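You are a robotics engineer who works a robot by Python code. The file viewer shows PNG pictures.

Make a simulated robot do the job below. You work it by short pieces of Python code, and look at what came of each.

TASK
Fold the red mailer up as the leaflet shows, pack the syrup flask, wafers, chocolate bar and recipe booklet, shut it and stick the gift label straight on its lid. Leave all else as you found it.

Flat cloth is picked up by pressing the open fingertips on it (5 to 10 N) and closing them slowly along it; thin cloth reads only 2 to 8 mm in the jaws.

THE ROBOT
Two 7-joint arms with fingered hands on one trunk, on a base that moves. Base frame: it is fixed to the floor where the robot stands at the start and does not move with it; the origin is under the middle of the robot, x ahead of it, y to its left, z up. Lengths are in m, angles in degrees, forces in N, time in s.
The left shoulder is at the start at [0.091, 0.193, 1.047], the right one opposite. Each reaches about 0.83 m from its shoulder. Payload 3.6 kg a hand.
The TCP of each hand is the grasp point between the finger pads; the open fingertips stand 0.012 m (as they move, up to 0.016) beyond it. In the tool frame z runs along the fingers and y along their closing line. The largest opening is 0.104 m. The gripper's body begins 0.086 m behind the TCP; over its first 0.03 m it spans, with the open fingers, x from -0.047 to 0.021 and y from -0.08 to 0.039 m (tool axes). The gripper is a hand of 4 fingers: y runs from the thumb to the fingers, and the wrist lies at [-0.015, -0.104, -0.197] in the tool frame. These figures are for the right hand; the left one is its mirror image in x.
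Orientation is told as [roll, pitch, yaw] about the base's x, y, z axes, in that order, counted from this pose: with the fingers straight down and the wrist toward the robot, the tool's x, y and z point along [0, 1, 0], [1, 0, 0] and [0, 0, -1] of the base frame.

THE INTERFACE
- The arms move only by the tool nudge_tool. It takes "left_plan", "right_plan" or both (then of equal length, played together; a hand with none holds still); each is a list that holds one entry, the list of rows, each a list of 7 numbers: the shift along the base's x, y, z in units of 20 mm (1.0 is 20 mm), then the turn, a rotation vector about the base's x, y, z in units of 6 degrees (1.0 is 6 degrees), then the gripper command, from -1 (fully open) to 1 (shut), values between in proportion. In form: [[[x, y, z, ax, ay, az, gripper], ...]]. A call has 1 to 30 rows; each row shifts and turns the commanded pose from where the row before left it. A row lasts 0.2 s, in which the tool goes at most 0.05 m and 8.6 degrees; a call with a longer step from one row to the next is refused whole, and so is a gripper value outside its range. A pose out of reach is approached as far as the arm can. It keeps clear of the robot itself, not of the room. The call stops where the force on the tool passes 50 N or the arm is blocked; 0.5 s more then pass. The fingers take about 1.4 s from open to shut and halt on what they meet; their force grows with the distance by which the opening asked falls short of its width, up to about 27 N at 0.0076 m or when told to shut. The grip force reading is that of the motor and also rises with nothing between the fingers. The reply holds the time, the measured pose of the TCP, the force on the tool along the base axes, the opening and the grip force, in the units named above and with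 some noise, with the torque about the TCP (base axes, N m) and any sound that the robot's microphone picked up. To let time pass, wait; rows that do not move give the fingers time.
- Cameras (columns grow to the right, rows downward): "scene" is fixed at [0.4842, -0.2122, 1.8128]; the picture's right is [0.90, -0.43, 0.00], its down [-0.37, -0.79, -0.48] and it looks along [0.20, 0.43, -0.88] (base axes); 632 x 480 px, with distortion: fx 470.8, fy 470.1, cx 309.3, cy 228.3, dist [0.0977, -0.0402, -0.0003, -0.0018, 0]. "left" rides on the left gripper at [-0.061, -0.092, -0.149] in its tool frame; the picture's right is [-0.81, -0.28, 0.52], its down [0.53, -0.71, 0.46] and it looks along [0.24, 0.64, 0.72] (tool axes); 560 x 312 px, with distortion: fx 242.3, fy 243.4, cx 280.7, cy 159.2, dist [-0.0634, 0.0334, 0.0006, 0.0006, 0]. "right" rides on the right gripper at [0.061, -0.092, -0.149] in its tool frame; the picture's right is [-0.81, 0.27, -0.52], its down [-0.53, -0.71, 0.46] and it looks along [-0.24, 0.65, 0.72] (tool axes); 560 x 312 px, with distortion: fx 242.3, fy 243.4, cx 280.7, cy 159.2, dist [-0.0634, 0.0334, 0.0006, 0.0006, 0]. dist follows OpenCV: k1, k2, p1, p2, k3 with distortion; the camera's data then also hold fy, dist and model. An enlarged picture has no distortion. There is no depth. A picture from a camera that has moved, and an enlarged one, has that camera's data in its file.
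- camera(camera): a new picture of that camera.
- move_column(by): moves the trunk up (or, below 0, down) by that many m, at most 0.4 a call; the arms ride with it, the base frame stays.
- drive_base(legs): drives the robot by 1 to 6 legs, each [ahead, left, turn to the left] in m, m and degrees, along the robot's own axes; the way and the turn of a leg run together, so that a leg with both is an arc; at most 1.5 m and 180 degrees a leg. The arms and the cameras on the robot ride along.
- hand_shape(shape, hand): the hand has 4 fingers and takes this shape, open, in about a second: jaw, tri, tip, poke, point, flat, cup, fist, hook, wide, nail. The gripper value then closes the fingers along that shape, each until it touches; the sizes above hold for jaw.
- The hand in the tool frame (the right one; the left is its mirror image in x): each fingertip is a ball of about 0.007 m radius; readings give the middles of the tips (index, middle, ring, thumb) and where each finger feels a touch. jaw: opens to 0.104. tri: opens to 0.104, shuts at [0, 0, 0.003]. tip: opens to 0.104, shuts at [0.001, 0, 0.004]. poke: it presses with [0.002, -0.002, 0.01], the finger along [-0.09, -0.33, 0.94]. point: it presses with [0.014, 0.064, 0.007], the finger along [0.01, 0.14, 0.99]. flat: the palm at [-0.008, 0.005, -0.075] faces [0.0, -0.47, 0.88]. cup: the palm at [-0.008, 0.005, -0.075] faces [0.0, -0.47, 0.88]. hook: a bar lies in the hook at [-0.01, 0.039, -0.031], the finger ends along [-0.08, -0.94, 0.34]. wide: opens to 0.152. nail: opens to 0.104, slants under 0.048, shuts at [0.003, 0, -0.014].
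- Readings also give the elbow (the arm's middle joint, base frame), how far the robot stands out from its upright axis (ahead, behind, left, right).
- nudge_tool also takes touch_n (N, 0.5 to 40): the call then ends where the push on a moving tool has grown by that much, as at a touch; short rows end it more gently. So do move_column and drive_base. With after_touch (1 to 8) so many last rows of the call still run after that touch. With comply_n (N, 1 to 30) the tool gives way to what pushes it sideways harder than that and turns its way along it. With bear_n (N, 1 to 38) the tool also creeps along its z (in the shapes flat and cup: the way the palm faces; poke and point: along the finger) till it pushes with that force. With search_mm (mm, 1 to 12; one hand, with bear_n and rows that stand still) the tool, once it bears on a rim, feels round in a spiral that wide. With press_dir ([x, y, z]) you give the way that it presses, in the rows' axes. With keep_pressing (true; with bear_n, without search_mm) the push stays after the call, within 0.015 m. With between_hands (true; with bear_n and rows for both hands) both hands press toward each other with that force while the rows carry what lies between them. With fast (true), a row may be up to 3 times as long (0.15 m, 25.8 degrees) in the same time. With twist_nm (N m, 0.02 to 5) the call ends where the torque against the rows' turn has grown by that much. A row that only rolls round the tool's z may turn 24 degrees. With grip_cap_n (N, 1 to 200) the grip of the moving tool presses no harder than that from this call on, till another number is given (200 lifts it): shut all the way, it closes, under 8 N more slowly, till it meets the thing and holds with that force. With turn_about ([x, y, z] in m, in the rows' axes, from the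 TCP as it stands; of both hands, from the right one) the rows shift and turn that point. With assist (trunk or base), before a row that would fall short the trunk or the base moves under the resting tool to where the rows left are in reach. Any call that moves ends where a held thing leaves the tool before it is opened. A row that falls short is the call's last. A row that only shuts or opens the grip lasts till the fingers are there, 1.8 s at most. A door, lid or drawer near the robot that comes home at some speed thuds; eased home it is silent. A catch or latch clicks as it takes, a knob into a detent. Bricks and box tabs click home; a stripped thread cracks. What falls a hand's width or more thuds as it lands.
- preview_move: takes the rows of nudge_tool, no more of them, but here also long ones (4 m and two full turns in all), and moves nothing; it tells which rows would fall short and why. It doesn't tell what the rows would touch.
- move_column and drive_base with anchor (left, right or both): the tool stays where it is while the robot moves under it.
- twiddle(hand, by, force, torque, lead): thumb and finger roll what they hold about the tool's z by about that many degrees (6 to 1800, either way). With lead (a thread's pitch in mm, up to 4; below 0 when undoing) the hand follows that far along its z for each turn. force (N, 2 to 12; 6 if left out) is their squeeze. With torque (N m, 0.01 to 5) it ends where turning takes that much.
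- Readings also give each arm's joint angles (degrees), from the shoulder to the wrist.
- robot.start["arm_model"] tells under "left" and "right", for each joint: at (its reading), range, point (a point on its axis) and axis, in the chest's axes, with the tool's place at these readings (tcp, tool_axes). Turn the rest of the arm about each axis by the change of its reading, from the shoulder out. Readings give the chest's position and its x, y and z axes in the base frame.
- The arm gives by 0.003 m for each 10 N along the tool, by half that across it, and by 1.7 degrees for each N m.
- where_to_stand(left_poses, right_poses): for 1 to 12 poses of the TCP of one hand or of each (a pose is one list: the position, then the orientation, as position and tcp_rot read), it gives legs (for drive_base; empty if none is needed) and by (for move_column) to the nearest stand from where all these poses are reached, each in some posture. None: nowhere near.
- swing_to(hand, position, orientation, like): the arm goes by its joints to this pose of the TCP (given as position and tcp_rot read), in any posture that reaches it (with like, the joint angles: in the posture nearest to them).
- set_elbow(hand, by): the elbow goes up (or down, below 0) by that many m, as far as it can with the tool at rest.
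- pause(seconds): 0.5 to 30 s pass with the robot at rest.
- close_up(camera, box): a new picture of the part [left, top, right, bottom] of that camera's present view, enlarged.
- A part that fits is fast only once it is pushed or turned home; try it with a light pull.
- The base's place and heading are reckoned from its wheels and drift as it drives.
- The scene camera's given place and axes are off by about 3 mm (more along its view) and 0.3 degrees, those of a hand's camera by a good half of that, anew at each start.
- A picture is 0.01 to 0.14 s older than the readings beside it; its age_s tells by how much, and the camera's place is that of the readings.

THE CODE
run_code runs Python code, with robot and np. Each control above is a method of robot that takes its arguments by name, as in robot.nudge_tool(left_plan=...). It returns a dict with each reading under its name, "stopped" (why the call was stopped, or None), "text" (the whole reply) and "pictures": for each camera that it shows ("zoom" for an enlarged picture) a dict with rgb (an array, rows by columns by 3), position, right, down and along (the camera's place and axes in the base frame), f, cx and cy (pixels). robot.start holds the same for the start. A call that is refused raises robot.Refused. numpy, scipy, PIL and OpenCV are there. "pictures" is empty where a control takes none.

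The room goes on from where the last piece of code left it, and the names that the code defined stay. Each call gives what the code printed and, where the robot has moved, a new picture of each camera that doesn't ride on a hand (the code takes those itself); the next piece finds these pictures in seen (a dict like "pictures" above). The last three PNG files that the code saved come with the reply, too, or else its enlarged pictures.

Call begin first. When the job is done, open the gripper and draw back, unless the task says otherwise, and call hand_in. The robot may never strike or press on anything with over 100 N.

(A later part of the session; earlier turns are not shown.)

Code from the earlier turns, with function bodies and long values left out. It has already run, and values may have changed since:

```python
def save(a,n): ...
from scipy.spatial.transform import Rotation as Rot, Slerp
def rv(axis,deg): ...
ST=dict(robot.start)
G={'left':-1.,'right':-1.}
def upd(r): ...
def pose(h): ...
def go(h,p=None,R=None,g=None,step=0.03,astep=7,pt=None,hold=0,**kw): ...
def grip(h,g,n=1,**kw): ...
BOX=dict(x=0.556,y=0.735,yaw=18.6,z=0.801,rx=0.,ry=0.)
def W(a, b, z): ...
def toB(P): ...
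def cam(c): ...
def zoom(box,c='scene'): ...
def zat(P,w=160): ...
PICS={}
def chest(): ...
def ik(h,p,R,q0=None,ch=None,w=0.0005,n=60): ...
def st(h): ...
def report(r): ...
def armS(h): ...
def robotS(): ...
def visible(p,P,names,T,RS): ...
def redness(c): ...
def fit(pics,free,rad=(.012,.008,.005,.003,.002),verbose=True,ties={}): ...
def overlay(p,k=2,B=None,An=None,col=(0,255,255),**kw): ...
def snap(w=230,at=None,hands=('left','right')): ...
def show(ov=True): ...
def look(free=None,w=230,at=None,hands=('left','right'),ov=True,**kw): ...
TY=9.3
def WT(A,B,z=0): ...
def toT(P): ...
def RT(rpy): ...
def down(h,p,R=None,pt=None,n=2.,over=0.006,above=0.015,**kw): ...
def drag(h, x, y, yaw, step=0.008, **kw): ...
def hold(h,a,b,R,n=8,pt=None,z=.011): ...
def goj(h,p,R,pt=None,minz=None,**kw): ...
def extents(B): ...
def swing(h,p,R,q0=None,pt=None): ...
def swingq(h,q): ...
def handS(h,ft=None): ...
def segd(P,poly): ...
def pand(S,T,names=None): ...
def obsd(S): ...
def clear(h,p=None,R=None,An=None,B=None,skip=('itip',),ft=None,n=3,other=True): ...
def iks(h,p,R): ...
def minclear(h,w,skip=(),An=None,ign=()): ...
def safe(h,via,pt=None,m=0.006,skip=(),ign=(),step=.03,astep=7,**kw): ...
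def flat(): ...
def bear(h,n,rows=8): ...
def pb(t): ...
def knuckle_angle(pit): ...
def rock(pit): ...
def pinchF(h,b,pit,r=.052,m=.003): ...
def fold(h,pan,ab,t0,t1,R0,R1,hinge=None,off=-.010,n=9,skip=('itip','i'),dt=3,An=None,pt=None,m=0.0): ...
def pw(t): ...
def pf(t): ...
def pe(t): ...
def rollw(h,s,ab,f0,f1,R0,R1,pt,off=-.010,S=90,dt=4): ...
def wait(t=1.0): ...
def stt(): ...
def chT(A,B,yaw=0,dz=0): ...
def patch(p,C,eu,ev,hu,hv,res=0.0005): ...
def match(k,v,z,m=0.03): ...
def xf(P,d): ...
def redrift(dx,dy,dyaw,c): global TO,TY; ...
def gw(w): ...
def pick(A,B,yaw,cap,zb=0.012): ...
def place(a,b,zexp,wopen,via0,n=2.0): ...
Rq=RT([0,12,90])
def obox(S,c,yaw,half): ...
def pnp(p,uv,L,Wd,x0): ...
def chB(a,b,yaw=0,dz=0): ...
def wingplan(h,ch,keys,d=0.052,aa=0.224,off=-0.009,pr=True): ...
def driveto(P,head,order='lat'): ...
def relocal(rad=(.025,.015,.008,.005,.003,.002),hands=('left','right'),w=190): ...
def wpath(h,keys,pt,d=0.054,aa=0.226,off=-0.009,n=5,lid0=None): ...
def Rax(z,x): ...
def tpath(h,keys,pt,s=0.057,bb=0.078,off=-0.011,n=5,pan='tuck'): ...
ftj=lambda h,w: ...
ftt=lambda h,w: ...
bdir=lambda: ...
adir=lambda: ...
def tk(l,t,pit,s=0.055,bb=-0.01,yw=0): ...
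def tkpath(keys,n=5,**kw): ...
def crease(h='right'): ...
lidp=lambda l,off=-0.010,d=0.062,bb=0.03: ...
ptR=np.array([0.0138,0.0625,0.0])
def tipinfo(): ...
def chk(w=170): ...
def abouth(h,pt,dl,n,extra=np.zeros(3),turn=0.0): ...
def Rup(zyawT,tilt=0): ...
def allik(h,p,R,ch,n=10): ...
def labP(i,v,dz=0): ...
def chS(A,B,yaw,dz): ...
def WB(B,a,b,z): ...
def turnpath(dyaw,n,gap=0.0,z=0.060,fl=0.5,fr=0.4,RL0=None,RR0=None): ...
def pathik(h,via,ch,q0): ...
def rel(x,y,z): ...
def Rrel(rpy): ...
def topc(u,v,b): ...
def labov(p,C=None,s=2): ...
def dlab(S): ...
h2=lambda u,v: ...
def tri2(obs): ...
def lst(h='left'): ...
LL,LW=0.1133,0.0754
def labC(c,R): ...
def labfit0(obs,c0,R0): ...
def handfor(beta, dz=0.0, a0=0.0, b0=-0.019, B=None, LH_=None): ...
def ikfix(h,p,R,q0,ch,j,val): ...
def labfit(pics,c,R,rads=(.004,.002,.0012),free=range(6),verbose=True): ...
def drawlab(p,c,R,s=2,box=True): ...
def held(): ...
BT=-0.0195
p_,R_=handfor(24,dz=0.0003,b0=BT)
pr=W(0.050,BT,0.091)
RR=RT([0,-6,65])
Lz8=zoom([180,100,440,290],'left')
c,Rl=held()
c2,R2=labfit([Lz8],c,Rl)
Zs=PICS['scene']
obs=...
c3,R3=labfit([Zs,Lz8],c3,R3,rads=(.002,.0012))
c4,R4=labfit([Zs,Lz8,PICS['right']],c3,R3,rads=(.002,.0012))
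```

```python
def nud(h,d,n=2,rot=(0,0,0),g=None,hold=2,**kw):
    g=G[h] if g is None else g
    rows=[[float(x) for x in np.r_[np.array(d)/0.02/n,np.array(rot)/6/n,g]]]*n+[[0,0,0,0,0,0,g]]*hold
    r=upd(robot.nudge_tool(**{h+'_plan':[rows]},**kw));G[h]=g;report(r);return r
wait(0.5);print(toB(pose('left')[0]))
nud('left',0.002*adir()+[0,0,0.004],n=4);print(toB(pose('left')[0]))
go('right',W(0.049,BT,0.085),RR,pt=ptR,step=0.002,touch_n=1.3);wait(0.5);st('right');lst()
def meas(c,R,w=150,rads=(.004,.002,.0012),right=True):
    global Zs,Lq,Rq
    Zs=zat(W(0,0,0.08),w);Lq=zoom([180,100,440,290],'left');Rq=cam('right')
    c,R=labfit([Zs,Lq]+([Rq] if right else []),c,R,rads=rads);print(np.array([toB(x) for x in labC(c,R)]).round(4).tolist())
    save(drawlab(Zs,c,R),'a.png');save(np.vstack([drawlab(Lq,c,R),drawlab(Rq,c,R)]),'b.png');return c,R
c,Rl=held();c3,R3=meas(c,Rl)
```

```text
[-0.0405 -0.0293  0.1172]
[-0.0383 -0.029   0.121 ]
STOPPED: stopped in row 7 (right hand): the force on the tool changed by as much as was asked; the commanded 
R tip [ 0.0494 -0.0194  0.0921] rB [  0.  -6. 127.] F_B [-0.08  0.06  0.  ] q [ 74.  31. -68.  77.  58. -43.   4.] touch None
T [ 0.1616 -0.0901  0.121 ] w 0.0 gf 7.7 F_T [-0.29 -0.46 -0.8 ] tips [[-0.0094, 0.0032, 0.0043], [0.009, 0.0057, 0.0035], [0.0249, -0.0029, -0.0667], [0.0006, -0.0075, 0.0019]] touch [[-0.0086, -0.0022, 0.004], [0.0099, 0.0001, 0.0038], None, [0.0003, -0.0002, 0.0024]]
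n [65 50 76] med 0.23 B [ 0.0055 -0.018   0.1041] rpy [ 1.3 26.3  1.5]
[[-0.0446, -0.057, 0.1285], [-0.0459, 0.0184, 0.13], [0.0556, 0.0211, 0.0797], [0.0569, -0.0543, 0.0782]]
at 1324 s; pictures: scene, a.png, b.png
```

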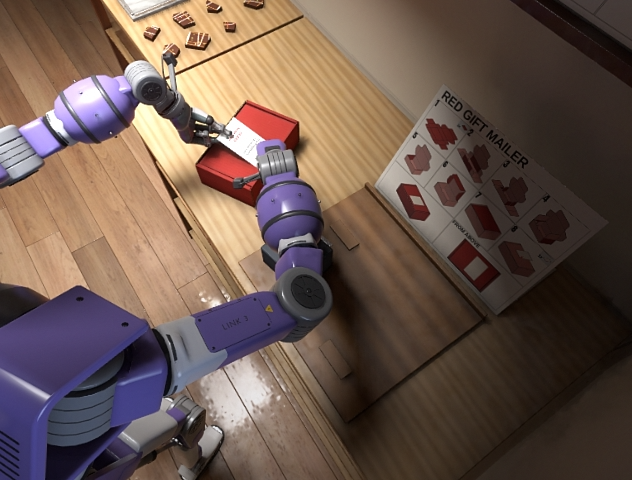

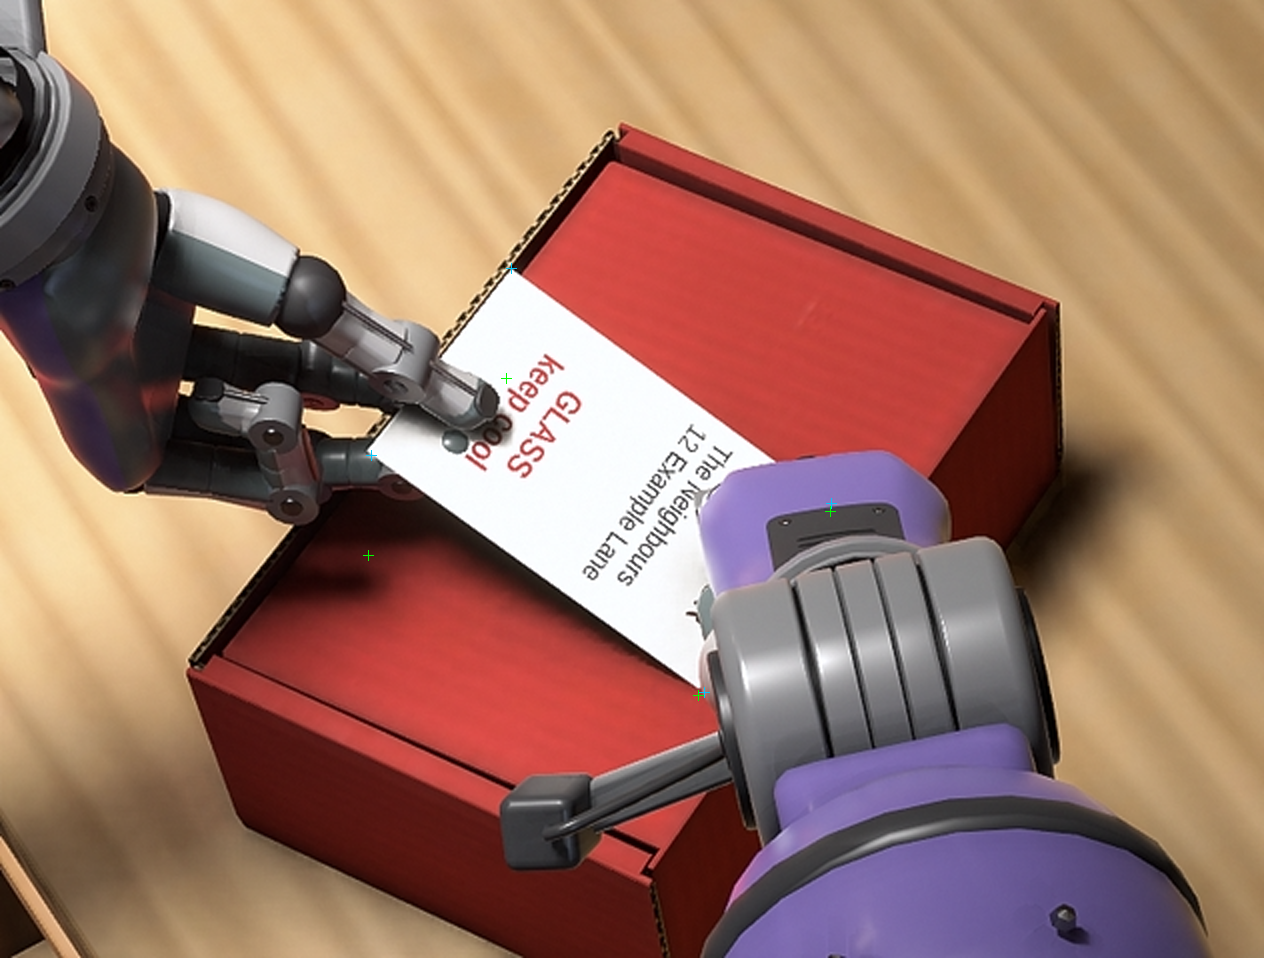

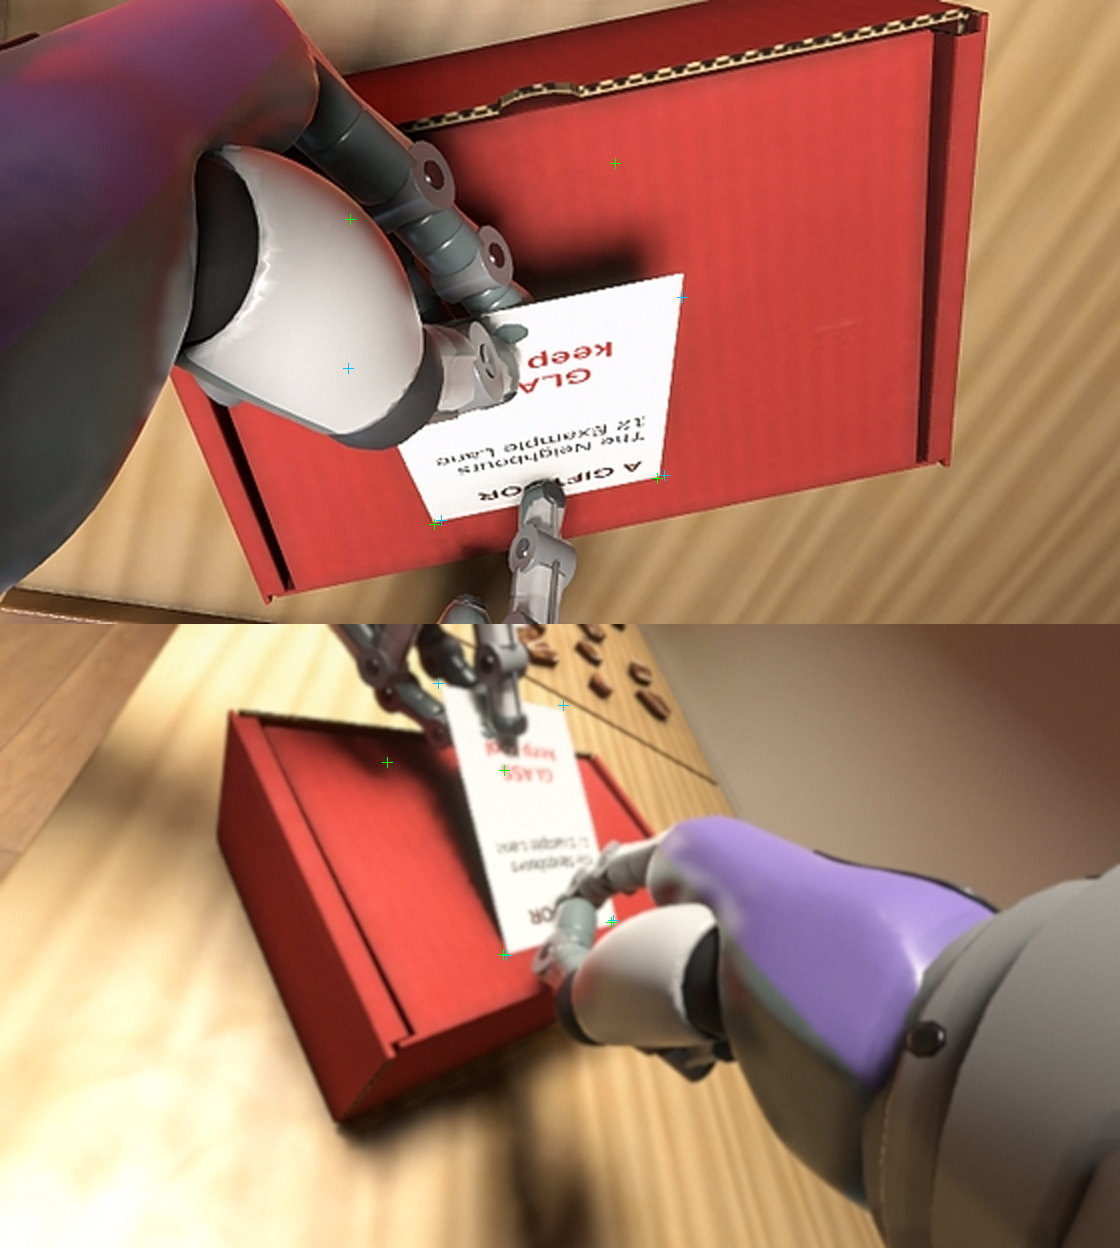

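```python
obs=[(Lq,1,h2(683,273),1),(Lq,2,h2(662,478),1),(Lq,3,h2(435,523),1),(Zs,0,h2(368,451),.7),(Zs,1,h2(512,268),.7),(Rq,3,h2(506,955-624),.5)]
c3,R3=labfit0(obs,c3,R3);c3,R3=labfit([Zs,Lq,Rq],c3,R3,rads=(.002,.0012));print(np.array([toB(x) for x in labC(c3,R3)]).round(4).tolist())
r=upd(robot.nudge_tool(right_plan=[[[0,0,0,0,0,0,G['right']]]*8],bear_n=2,keep_pressing=True,press_dir=[0,0,-1]));report(r);st('right');lst();print(r.get('right_mean force'),r.get('right_touch'),r.get('heard'))
c3,R3=meas(c3,R3,rads=(.003,.002,.0012))
```

```text
res mm [ 0.4  0.4 -0.4  0.1  0.8 -0.  -0.3  0.1 -0.1  0.9 -0.3 -1.1]
n [64 71 59] med 0.29 B [ 0.0033 -0.0176  0.103 ] rpy [-1.6 23.3 -0.6]
[[-0.0487, -0.0547, 0.1264], [-0.0487, 0.0207, 0.1245], [0.0554, 0.0195, 0.0797], [0.0553, -0.0559, 0.0816]]
R tip [ 0.0476 -0.0195  0.0935] rB [  0.  -6. 127.] F_B [ 0.08 -0.06  2.3 ] q [ 74.  31. -68.  77.  58. -42.   4.] touch [[0.0179, 0.0692, 0.0048], None, None, None]
T [ 0.1615 -0.0902  0.121 ] w 0.0 gf 6.9 F_T [-0.24  0.35 -1.2 ] tips [[-0.0095, 0.0037, 0.0038], [0.0091, 0.0059, 0.0036], [0.0249, -0.0029, -0.0667], [0.0006, -0.0075, 0.0019]] touch [[-0.0074, -0.0019, 0.0035], [0.0087, 0.0005, 0.004], None, [-0.0004, -0.0003, 0.003]]
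[0.01, -0.82, 1.9] [[0.0179, 0.0692, 0.0048], None, None, None] None
n [64 71 70] med 0.3 B [ 0.0023 -0.0178  0.1036] rpy [-0.9 23.6 -0.6]
[[-0.0497, -0.055, 0.1268], [-0.0494, 0.0204, 0.1257], [0.0544, 0.0194, 0.0804], [0.0541, -0.056, 0.0815]]
at 1325 s; pictures: scene, a.png, b.png
```

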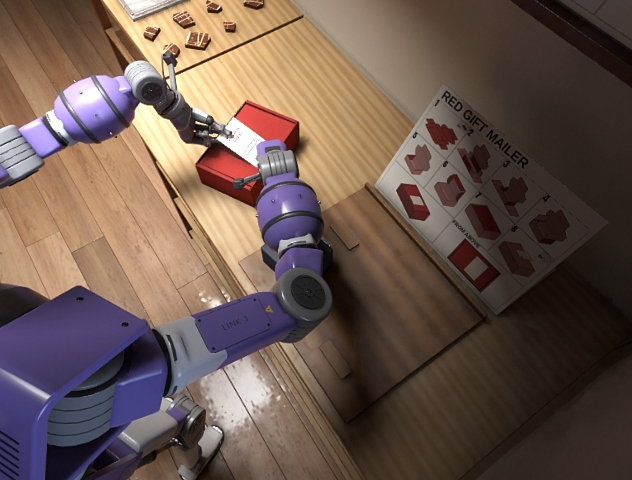

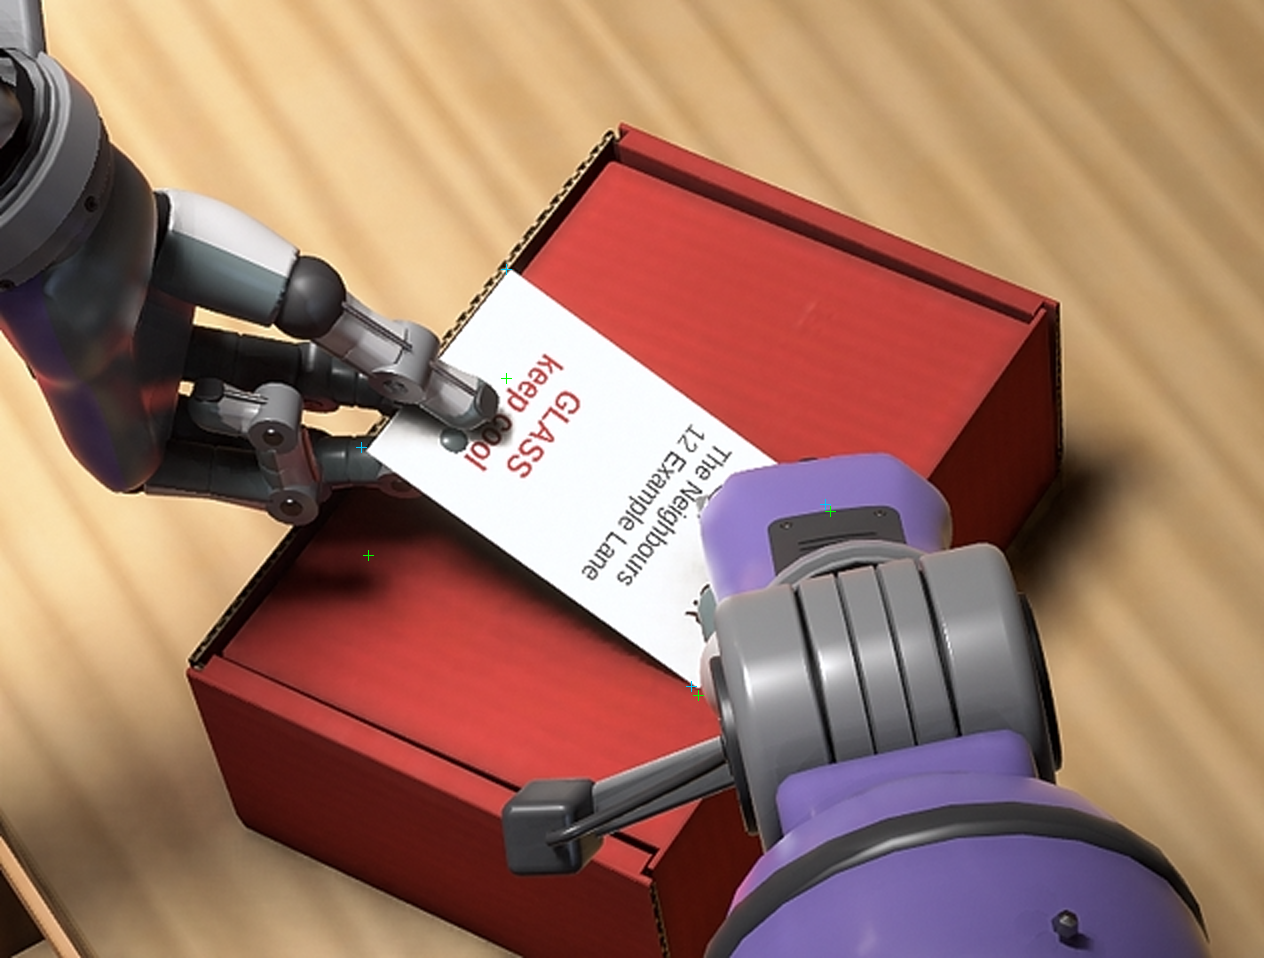

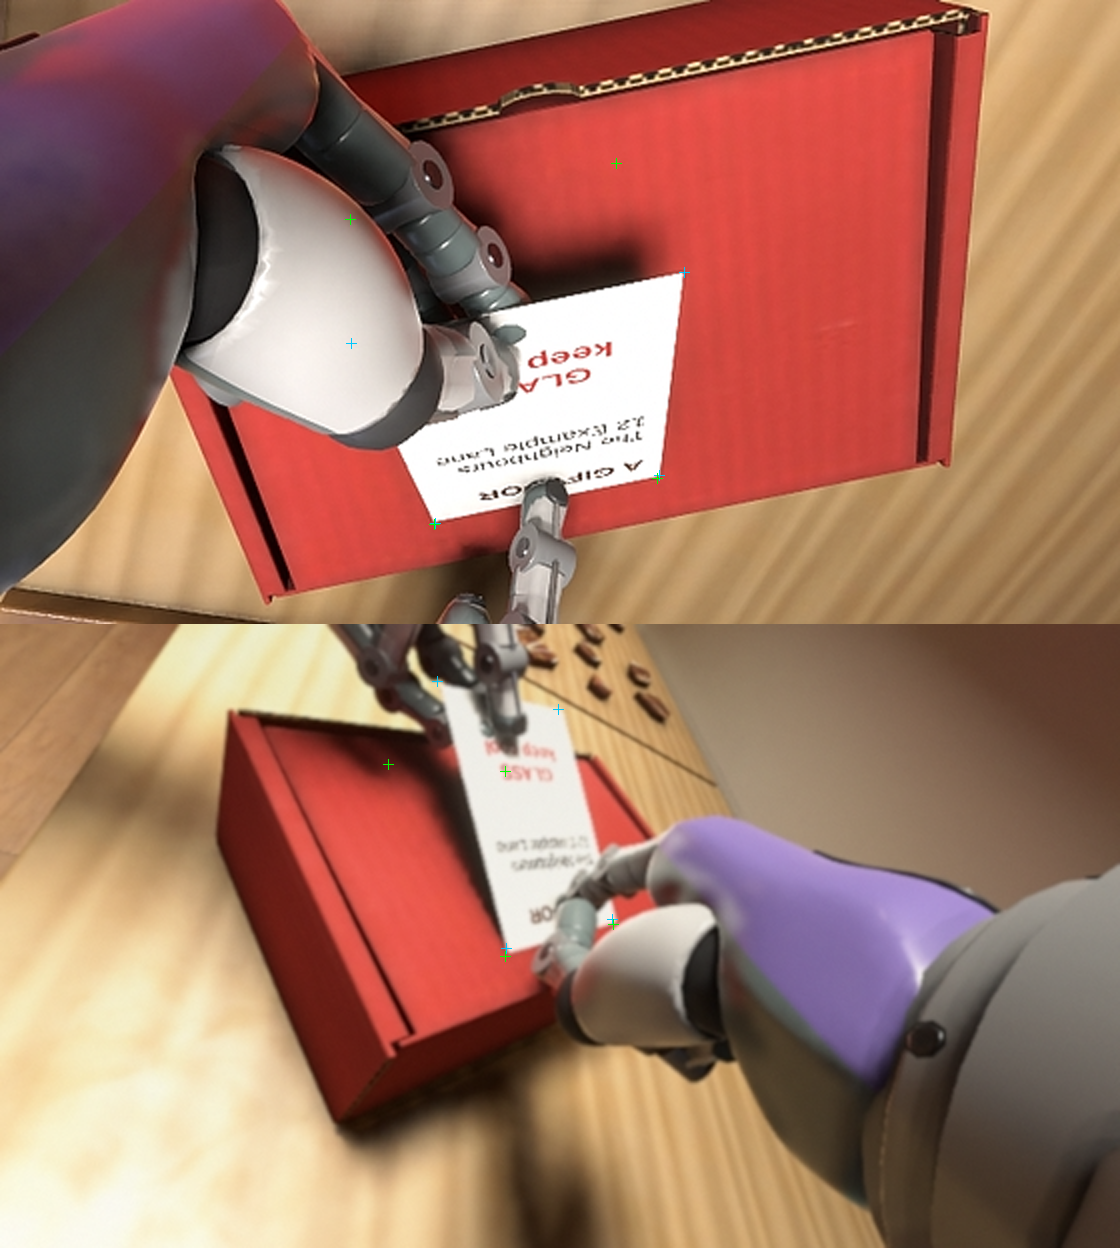

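```python
p,R=pose('left');ft=ftt('left',0.012);ft[2]=[0.025,-0.005,-0.062]
ptF=(ft[0]+ft[1])/2
print(toB(p+R@ptF),[toB(p+R@f).round(4) for f in ft],clear('left',p,R,ft=ft,skip=()))
def Rlay(al,tilt): return rv(bdir(),tilt)@Rup(BOX['yaw']-TY+al)
print(np.degrees(Rot.from_matrix(Rlay(24,24)@R.T).as_rotvec()))
q0=np.array(ST['left_joint angles']);print(q0)
for al,tl,a_,z_ in ((20,28,-0.043,0.108),(14,36,-0.046,0.100),(8,44,-0.048,0.093),(5,50,-0.049,0.089),(5,50,-0.07,0.091),(5,50,-0.10,0.10)):
    R1=Rlay(al,tl);p1=W(a_,-0.028,z_)-R1@ptF
    q0,e,_,_=ik('left',p1,R1,q0)
    print(al,tl,clear('left',p1,R1,ft=ft,skip=(),n=4),q0.round(),round(e*1e3),[toB(p1+R1@f).round(3).tolist() for f in ft[[0,1,3]]])
```

```text
[-0.0408 -0.0292  0.1076] [array([-0.0446, -0.0211,  0.1083]), array([-0.037 , -0.0374,  0.107 ]), array([-0.0751, -0.0764,  0.1513]), array([-0.0299, -0.0261,  0.1322])] F/m:3 tuck/m:8 lid/m:8
[ 2.7168 -6.3621 -3.3991]
[ 69.1  21.3 -44.7  67.8  58.  -74.  142.3]
20 28 F/m:4 tuck/m:9 lid/m:9 WR/r:44 [ 66.  20. -39.  68.  54. -75. 131.] 0 [[-0.046, -0.02, 0.109], [-0.04, -0.036, 0.107], [-0.031, -0.028, 0.132]]
14 36 F/m:4 tuck/m:9 lid/m:9 WR/r:44 [ 72.  17. -43.  61.  52. -80. 126.] 0 [[-0.048, -0.019, 0.101], [-0.044, -0.037, 0.099], [-0.031, -0.028, 0.122]]
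8 44 F/m:3 tuck/m:8 lid/m:8 WR/r:45 [ 79.  13. -51.  50.  53. -83. 122.] 0 [[-0.049, -0.019, 0.094], [-0.047, -0.037, 0.092], [-0.03, -0.028, 0.113]]
5 50 F/m:2 lid/mtip:5 tuck/m:7 WR/r:46 [ 84.  10. -59.  43.  55. -84. 121.] 0 [[-0.05, -0.019, 0.09], [-0.048, -0.037, 0.088], [-0.029, -0.028, 0.107]]
5 50 F/mtip:3 lid/mtip:7 tuck/mtip:8 TR/r:51 [ 85.  13. -63.  45.  60. -83. 121.] 0 [[-0.071, -0.019, 0.092], [-0.069, -0.037, 0.09], [-0.05, -0.028, 0.109]]
5 50 F/mtip:22 tuck/mtip:28 lid/mtip:28 TR/r:70 [ 86.  18. -66.  48.  64. -83. 120.] 0 [[-0.101, -0.019, 0.101], [-0.099, -0.037, 0.099], [-0.08, -0.028, 0.118]]
at 1325 s; pictures: none, as the robot has not moved
```

```python
nud('left',[0,0,0.002],n=2,hold=0)
r=grip('left',gw(0.012),2);lst();print(r.get('right_wrist_force'),r.get('right_touch'),r.get('heard'),[k for k in r if 'still' in k],toB(pose('right')[0]+pose('right')[1]@ptR))
c3,R3=meas(c3-[0,0,0.002],rv(bdir(),-2.5)@R3,rads=(.005,.003,.002,.0012))
```

```text
T [ 0.1611 -0.0915  0.1237] w 0.012 gf 0.1 F_T [ 0.18 -0.13 -0.3 ] tips [[-0.008, 0.013, 0.0036], [0.0081, 0.0143, 0.0043], [0.0249, -0.0068, -0.0557], [0.0003, -0.0127, 0.0029]] touch None
[-0.6, 0.7, -0.3] None None ['right_still pressing with'] [ 0.0485 -0.0199  0.0916]
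n [67 68 59] med 0.14 B [-0.0008 -0.0162  0.1008] rpy [ 0.9 21.6 -0.1]
[[-0.0537, -0.0538, 0.1211], [-0.0532, 0.0215, 0.1222], [0.0521, 0.0214, 0.0806], [0.0516, -0.054, 0.0794]]
at 1328 s; pictures: scene, a.png, b.png
```

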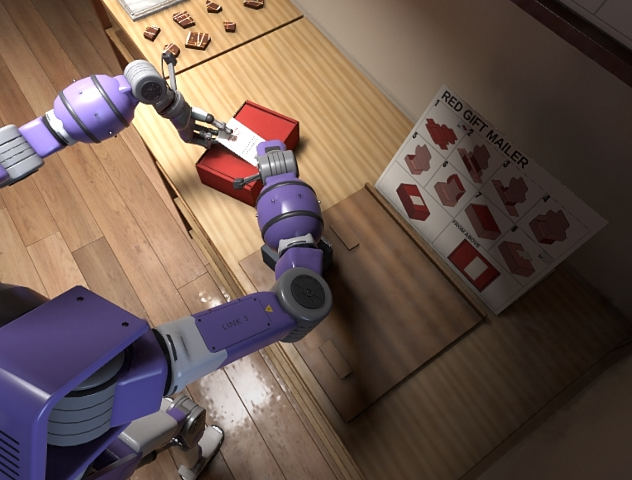

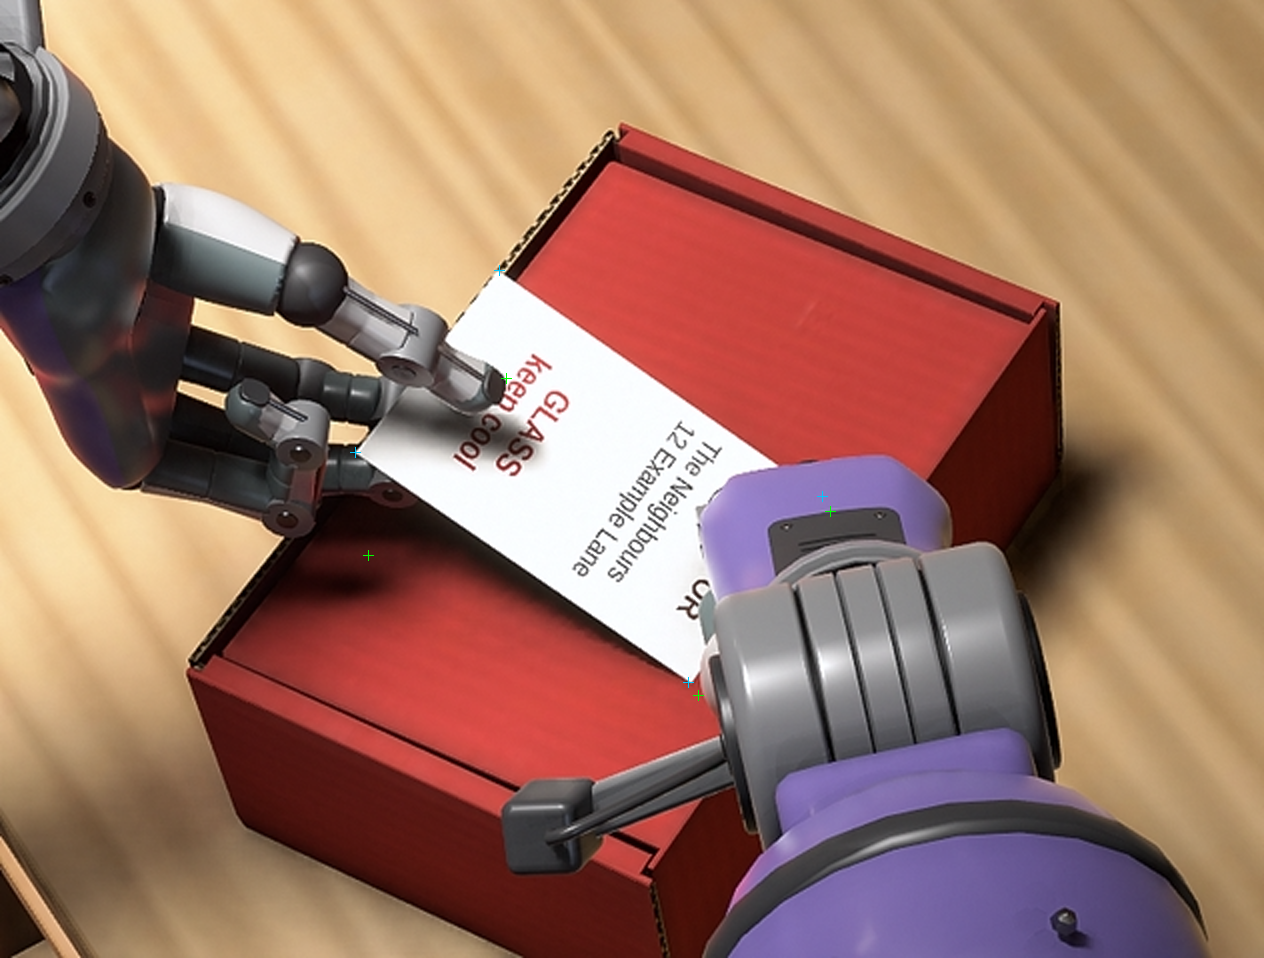

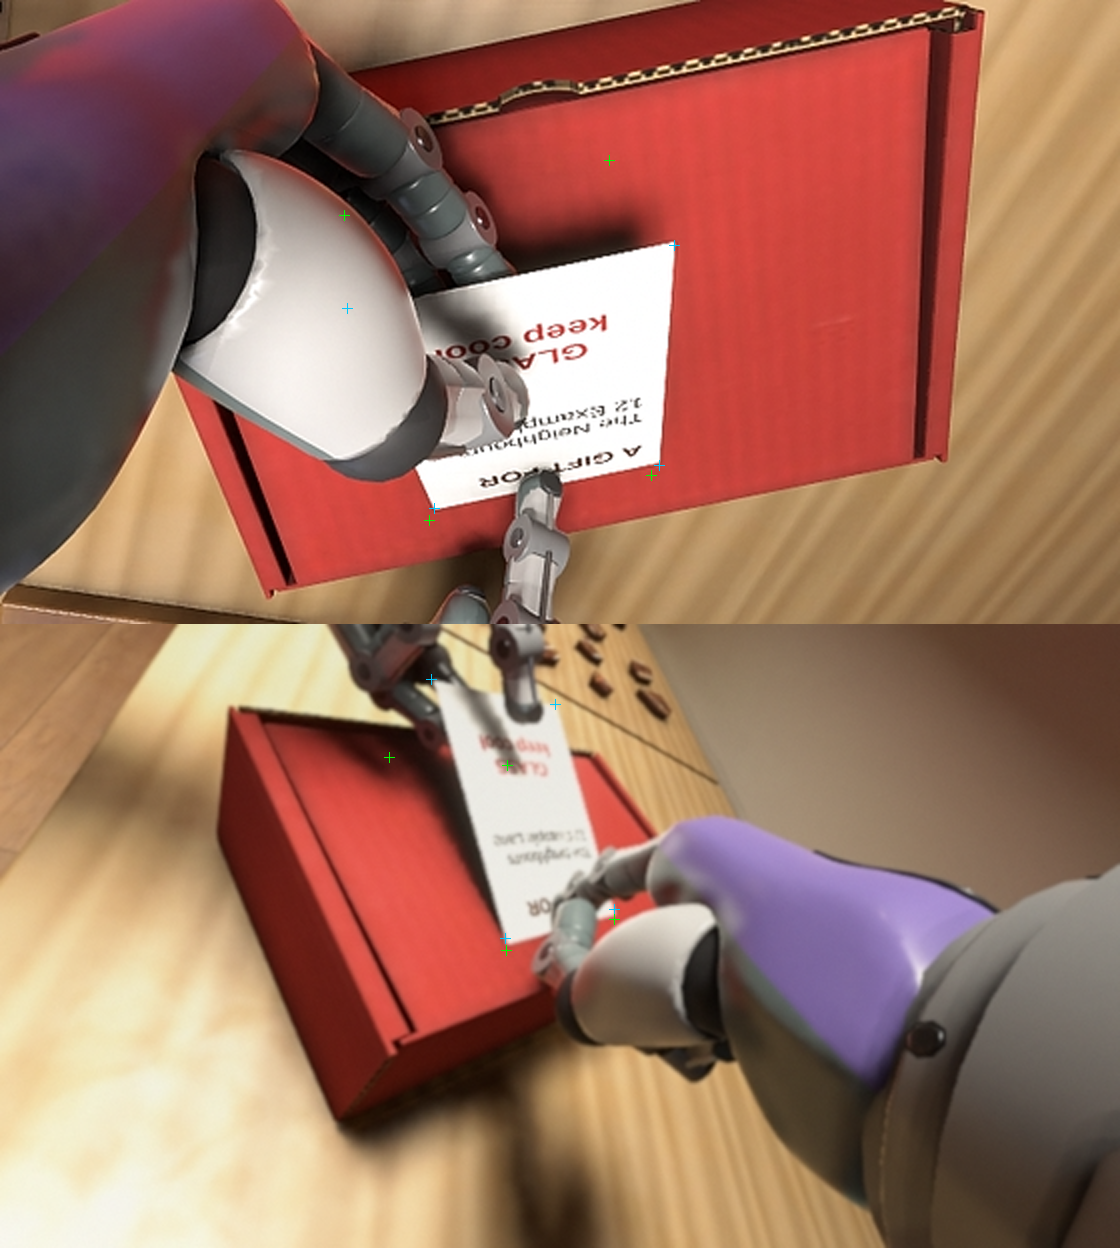

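```python
nud('right',[0,0,0.006],n=3,hold=0)
grip('left',gw(0.005),2,grip_cap_n=6);grip('left',1,3,grip_cap_n=6);lst()
c3,R3=meas(c3+[0,0,0.003],rv(bdir(),2.5)@R3,rads=(.006,.004,.002,.0012))
```

```text
T [ 0.1611 -0.0915  0.1237] w 0.0 gf 6.0 F_T [-0.43  0.99  0.2 ] tips [[-0.0088, 0.0041, 0.0035], [0.009, 0.0051, 0.0038], [0.0242, -0.0061, -0.062], [-0.0002, -0.006, 0.0025]] touch [[-0.0094, -0.0009, 0.003], [0.0093, -0.0003, 0.0027], None, [-0.0001, -0.0008, 0.003]]
n [63 70 72] med 0.2 B [ 0.0019 -0.0157  0.1049] rpy [-2.3 22.2  3.7]
[[-0.0474, -0.0567, 0.1277], [-0.0534, 0.0184, 0.125], [0.0512, 0.0252, 0.0821], [0.0572, -0.0499, 0.0849]]
at 1332 s; pictures: scene, a.png, b.png
```

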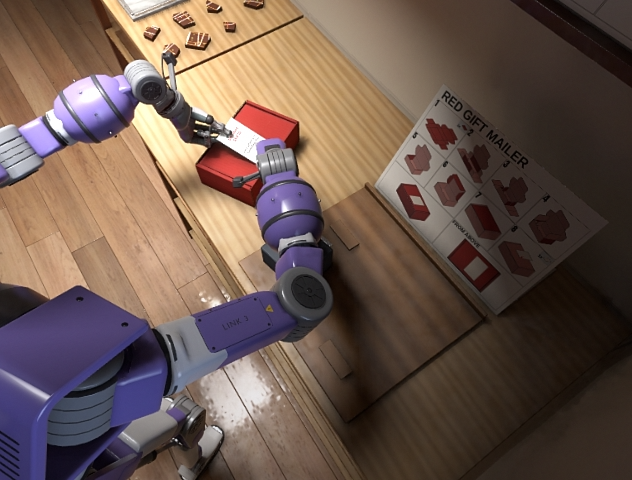

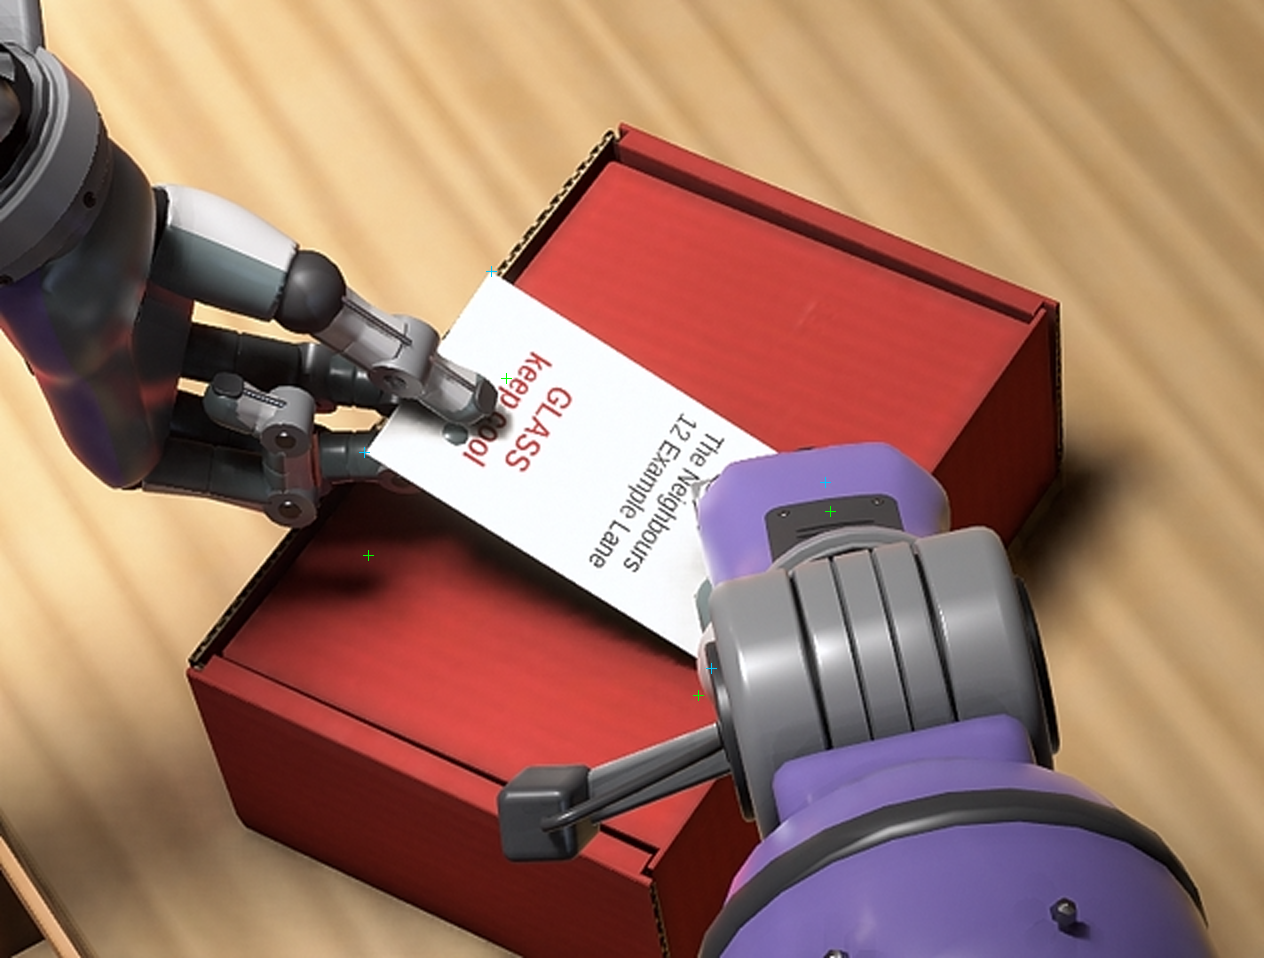

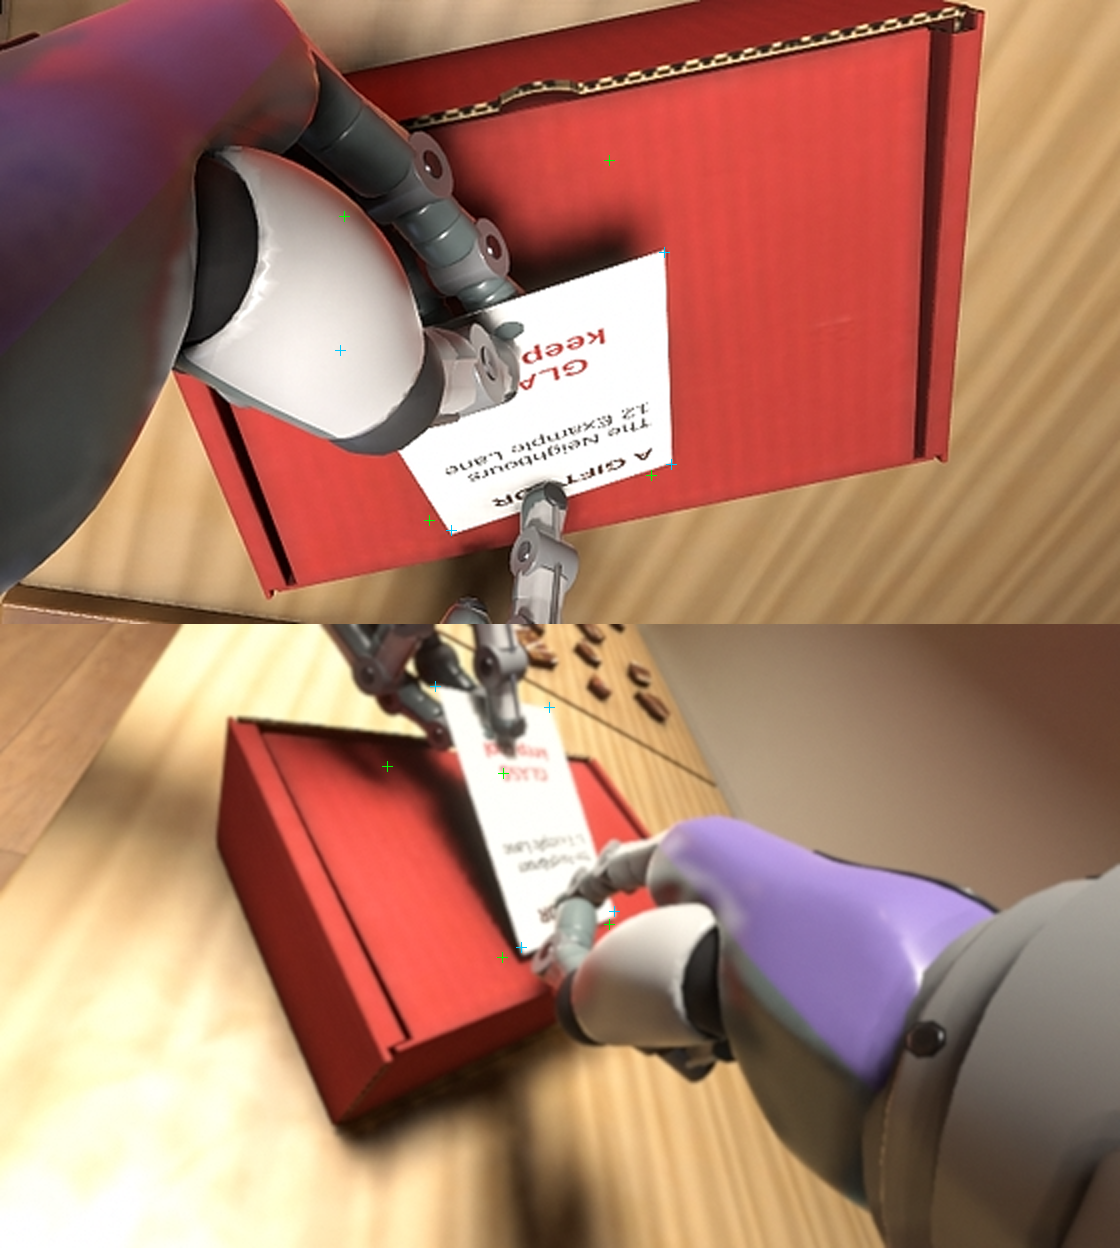

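```python
nud('right',[0,0,0.007],n=2,hold=0)
c2,R2=labfit([Zs,Lq],c3,R3,rads=(.003,.002,.0012))
def correct(c2,R2,beta=24,dz=0.0015,da=0.0,db=0.0):
    Rb=rv([0,0,1],BOX['yaw']);Rl=Rb@rv([0,1,0],beta);e=W(LL/2+da,BT+db,0.0785+dz);c=e-Rl@[LL/2,0,0]
    p,R=pose('left');dR=Rl@R2.T;p1=c+dR@(p-c2)
    print('move',(Rb.T@(p1-p)).round(4),(Rb.T@Rot.from_matrix(dR).as_rotvec(degrees=True)).round(1),clear('left',p1,dR@R,skip=()))
    nud('left',p1-p,n=5,rot=Rot.from_matrix(dR).as_rotvec(degrees=True),hold=3);return c,Rl
c,Rl=correct(c2,R2,beta=23.5,dz=0.003,da=0.001)
c3,R3=meas(c,Rl,right=False)
```

```text
n [63 69] med 0.15 B [ 0.0019 -0.0158  0.1051] rpy [-2.7 22.2  3.8]
move [ 0.0031 -0.0011 -0.0006] [ 2.4  1.4 -4.9] F/m:10 lid/m:13 tuck/m:14
n [62 73] med 0.16 B [ 0.006  -0.0205  0.1059] rpy [-1.3 22.6 -0.9]
[[-0.0466, -0.0574, 0.1284], [-0.0461, 0.018, 0.1269], [0.0586, 0.0164, 0.0834], [0.058, -0.059, 0.0849]]
at 1334 s; pictures: scene, a.png, b.png
```

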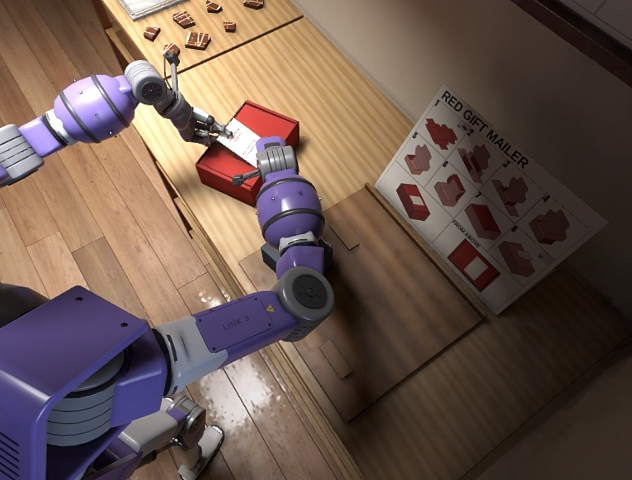

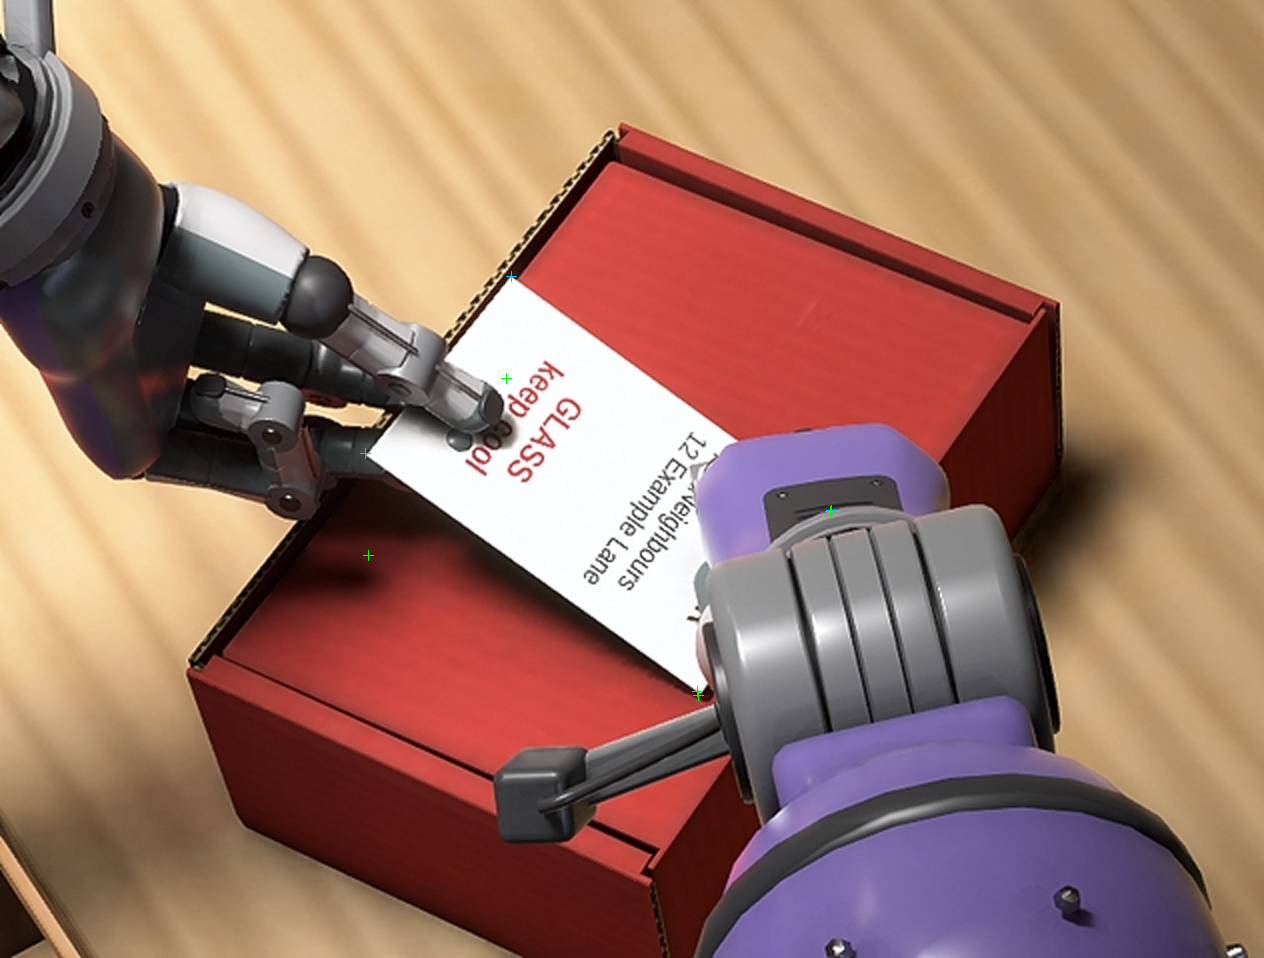

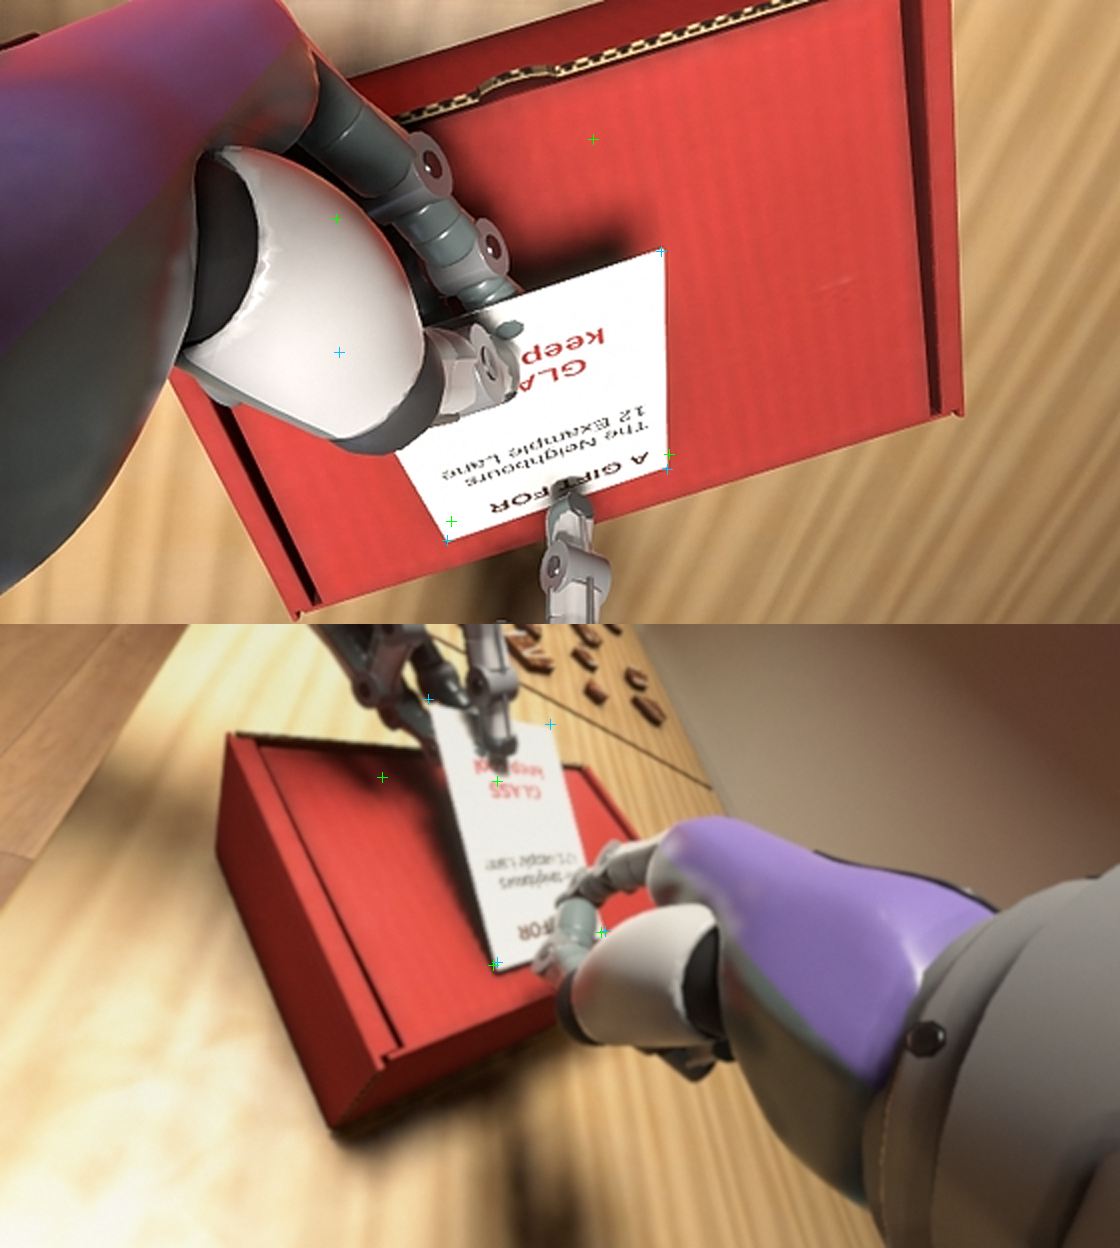

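```python
nud('left',0.001*adir()+0.0005*bdir()-[0,0,0.0015],n=2)
tipR=lambda:toB(pose('right')[0]+pose('right')[1]@ptR)
wait(0.5);t=tipR();print(t)
nud('right',(0.0475-t[0])*adir()+(BT-t[1])*bdir()+[0,0,0.0955-t[2]],n=5,hold=1)
r=upd(robot.nudge_tool(right_plan=[[[0,0,0,0,0,0,G['right']]]*10],bear_n=3.5,keep_pressing=True,press_dir=[0,0,-1]));report(r);st('right');print(r.get('right_mean force'))
c3,R3=meas(c3-[0,0,.002],rv(bdir(),1.5)@R3,right=False)
```

```text
[ 0.0481 -0.0199  0.1044]
R tip [ 0.0473 -0.0184  0.0951] rB [  0.  -7. 127.] F_B [0.87 0.46 2.8 ] q [ 74.  31. -68.  77.  58. -42.   4.] touch [[0.0186, 0.068, 0.0034], None, None, None]
[0.34, -1.25, 2.54]
n [65 71] med 0.14 B [ 0.0066 -0.0211  0.1028] rpy [-0.6 23.8 -2.3]
[[-0.0465, -0.0567, 0.1261], [-0.0439, 0.0186, 0.1254], [0.0597, 0.0145, 0.0796], [0.057, -0.0608, 0.0803]]
at 1339 s; pictures: scene, a.png, b.png
```

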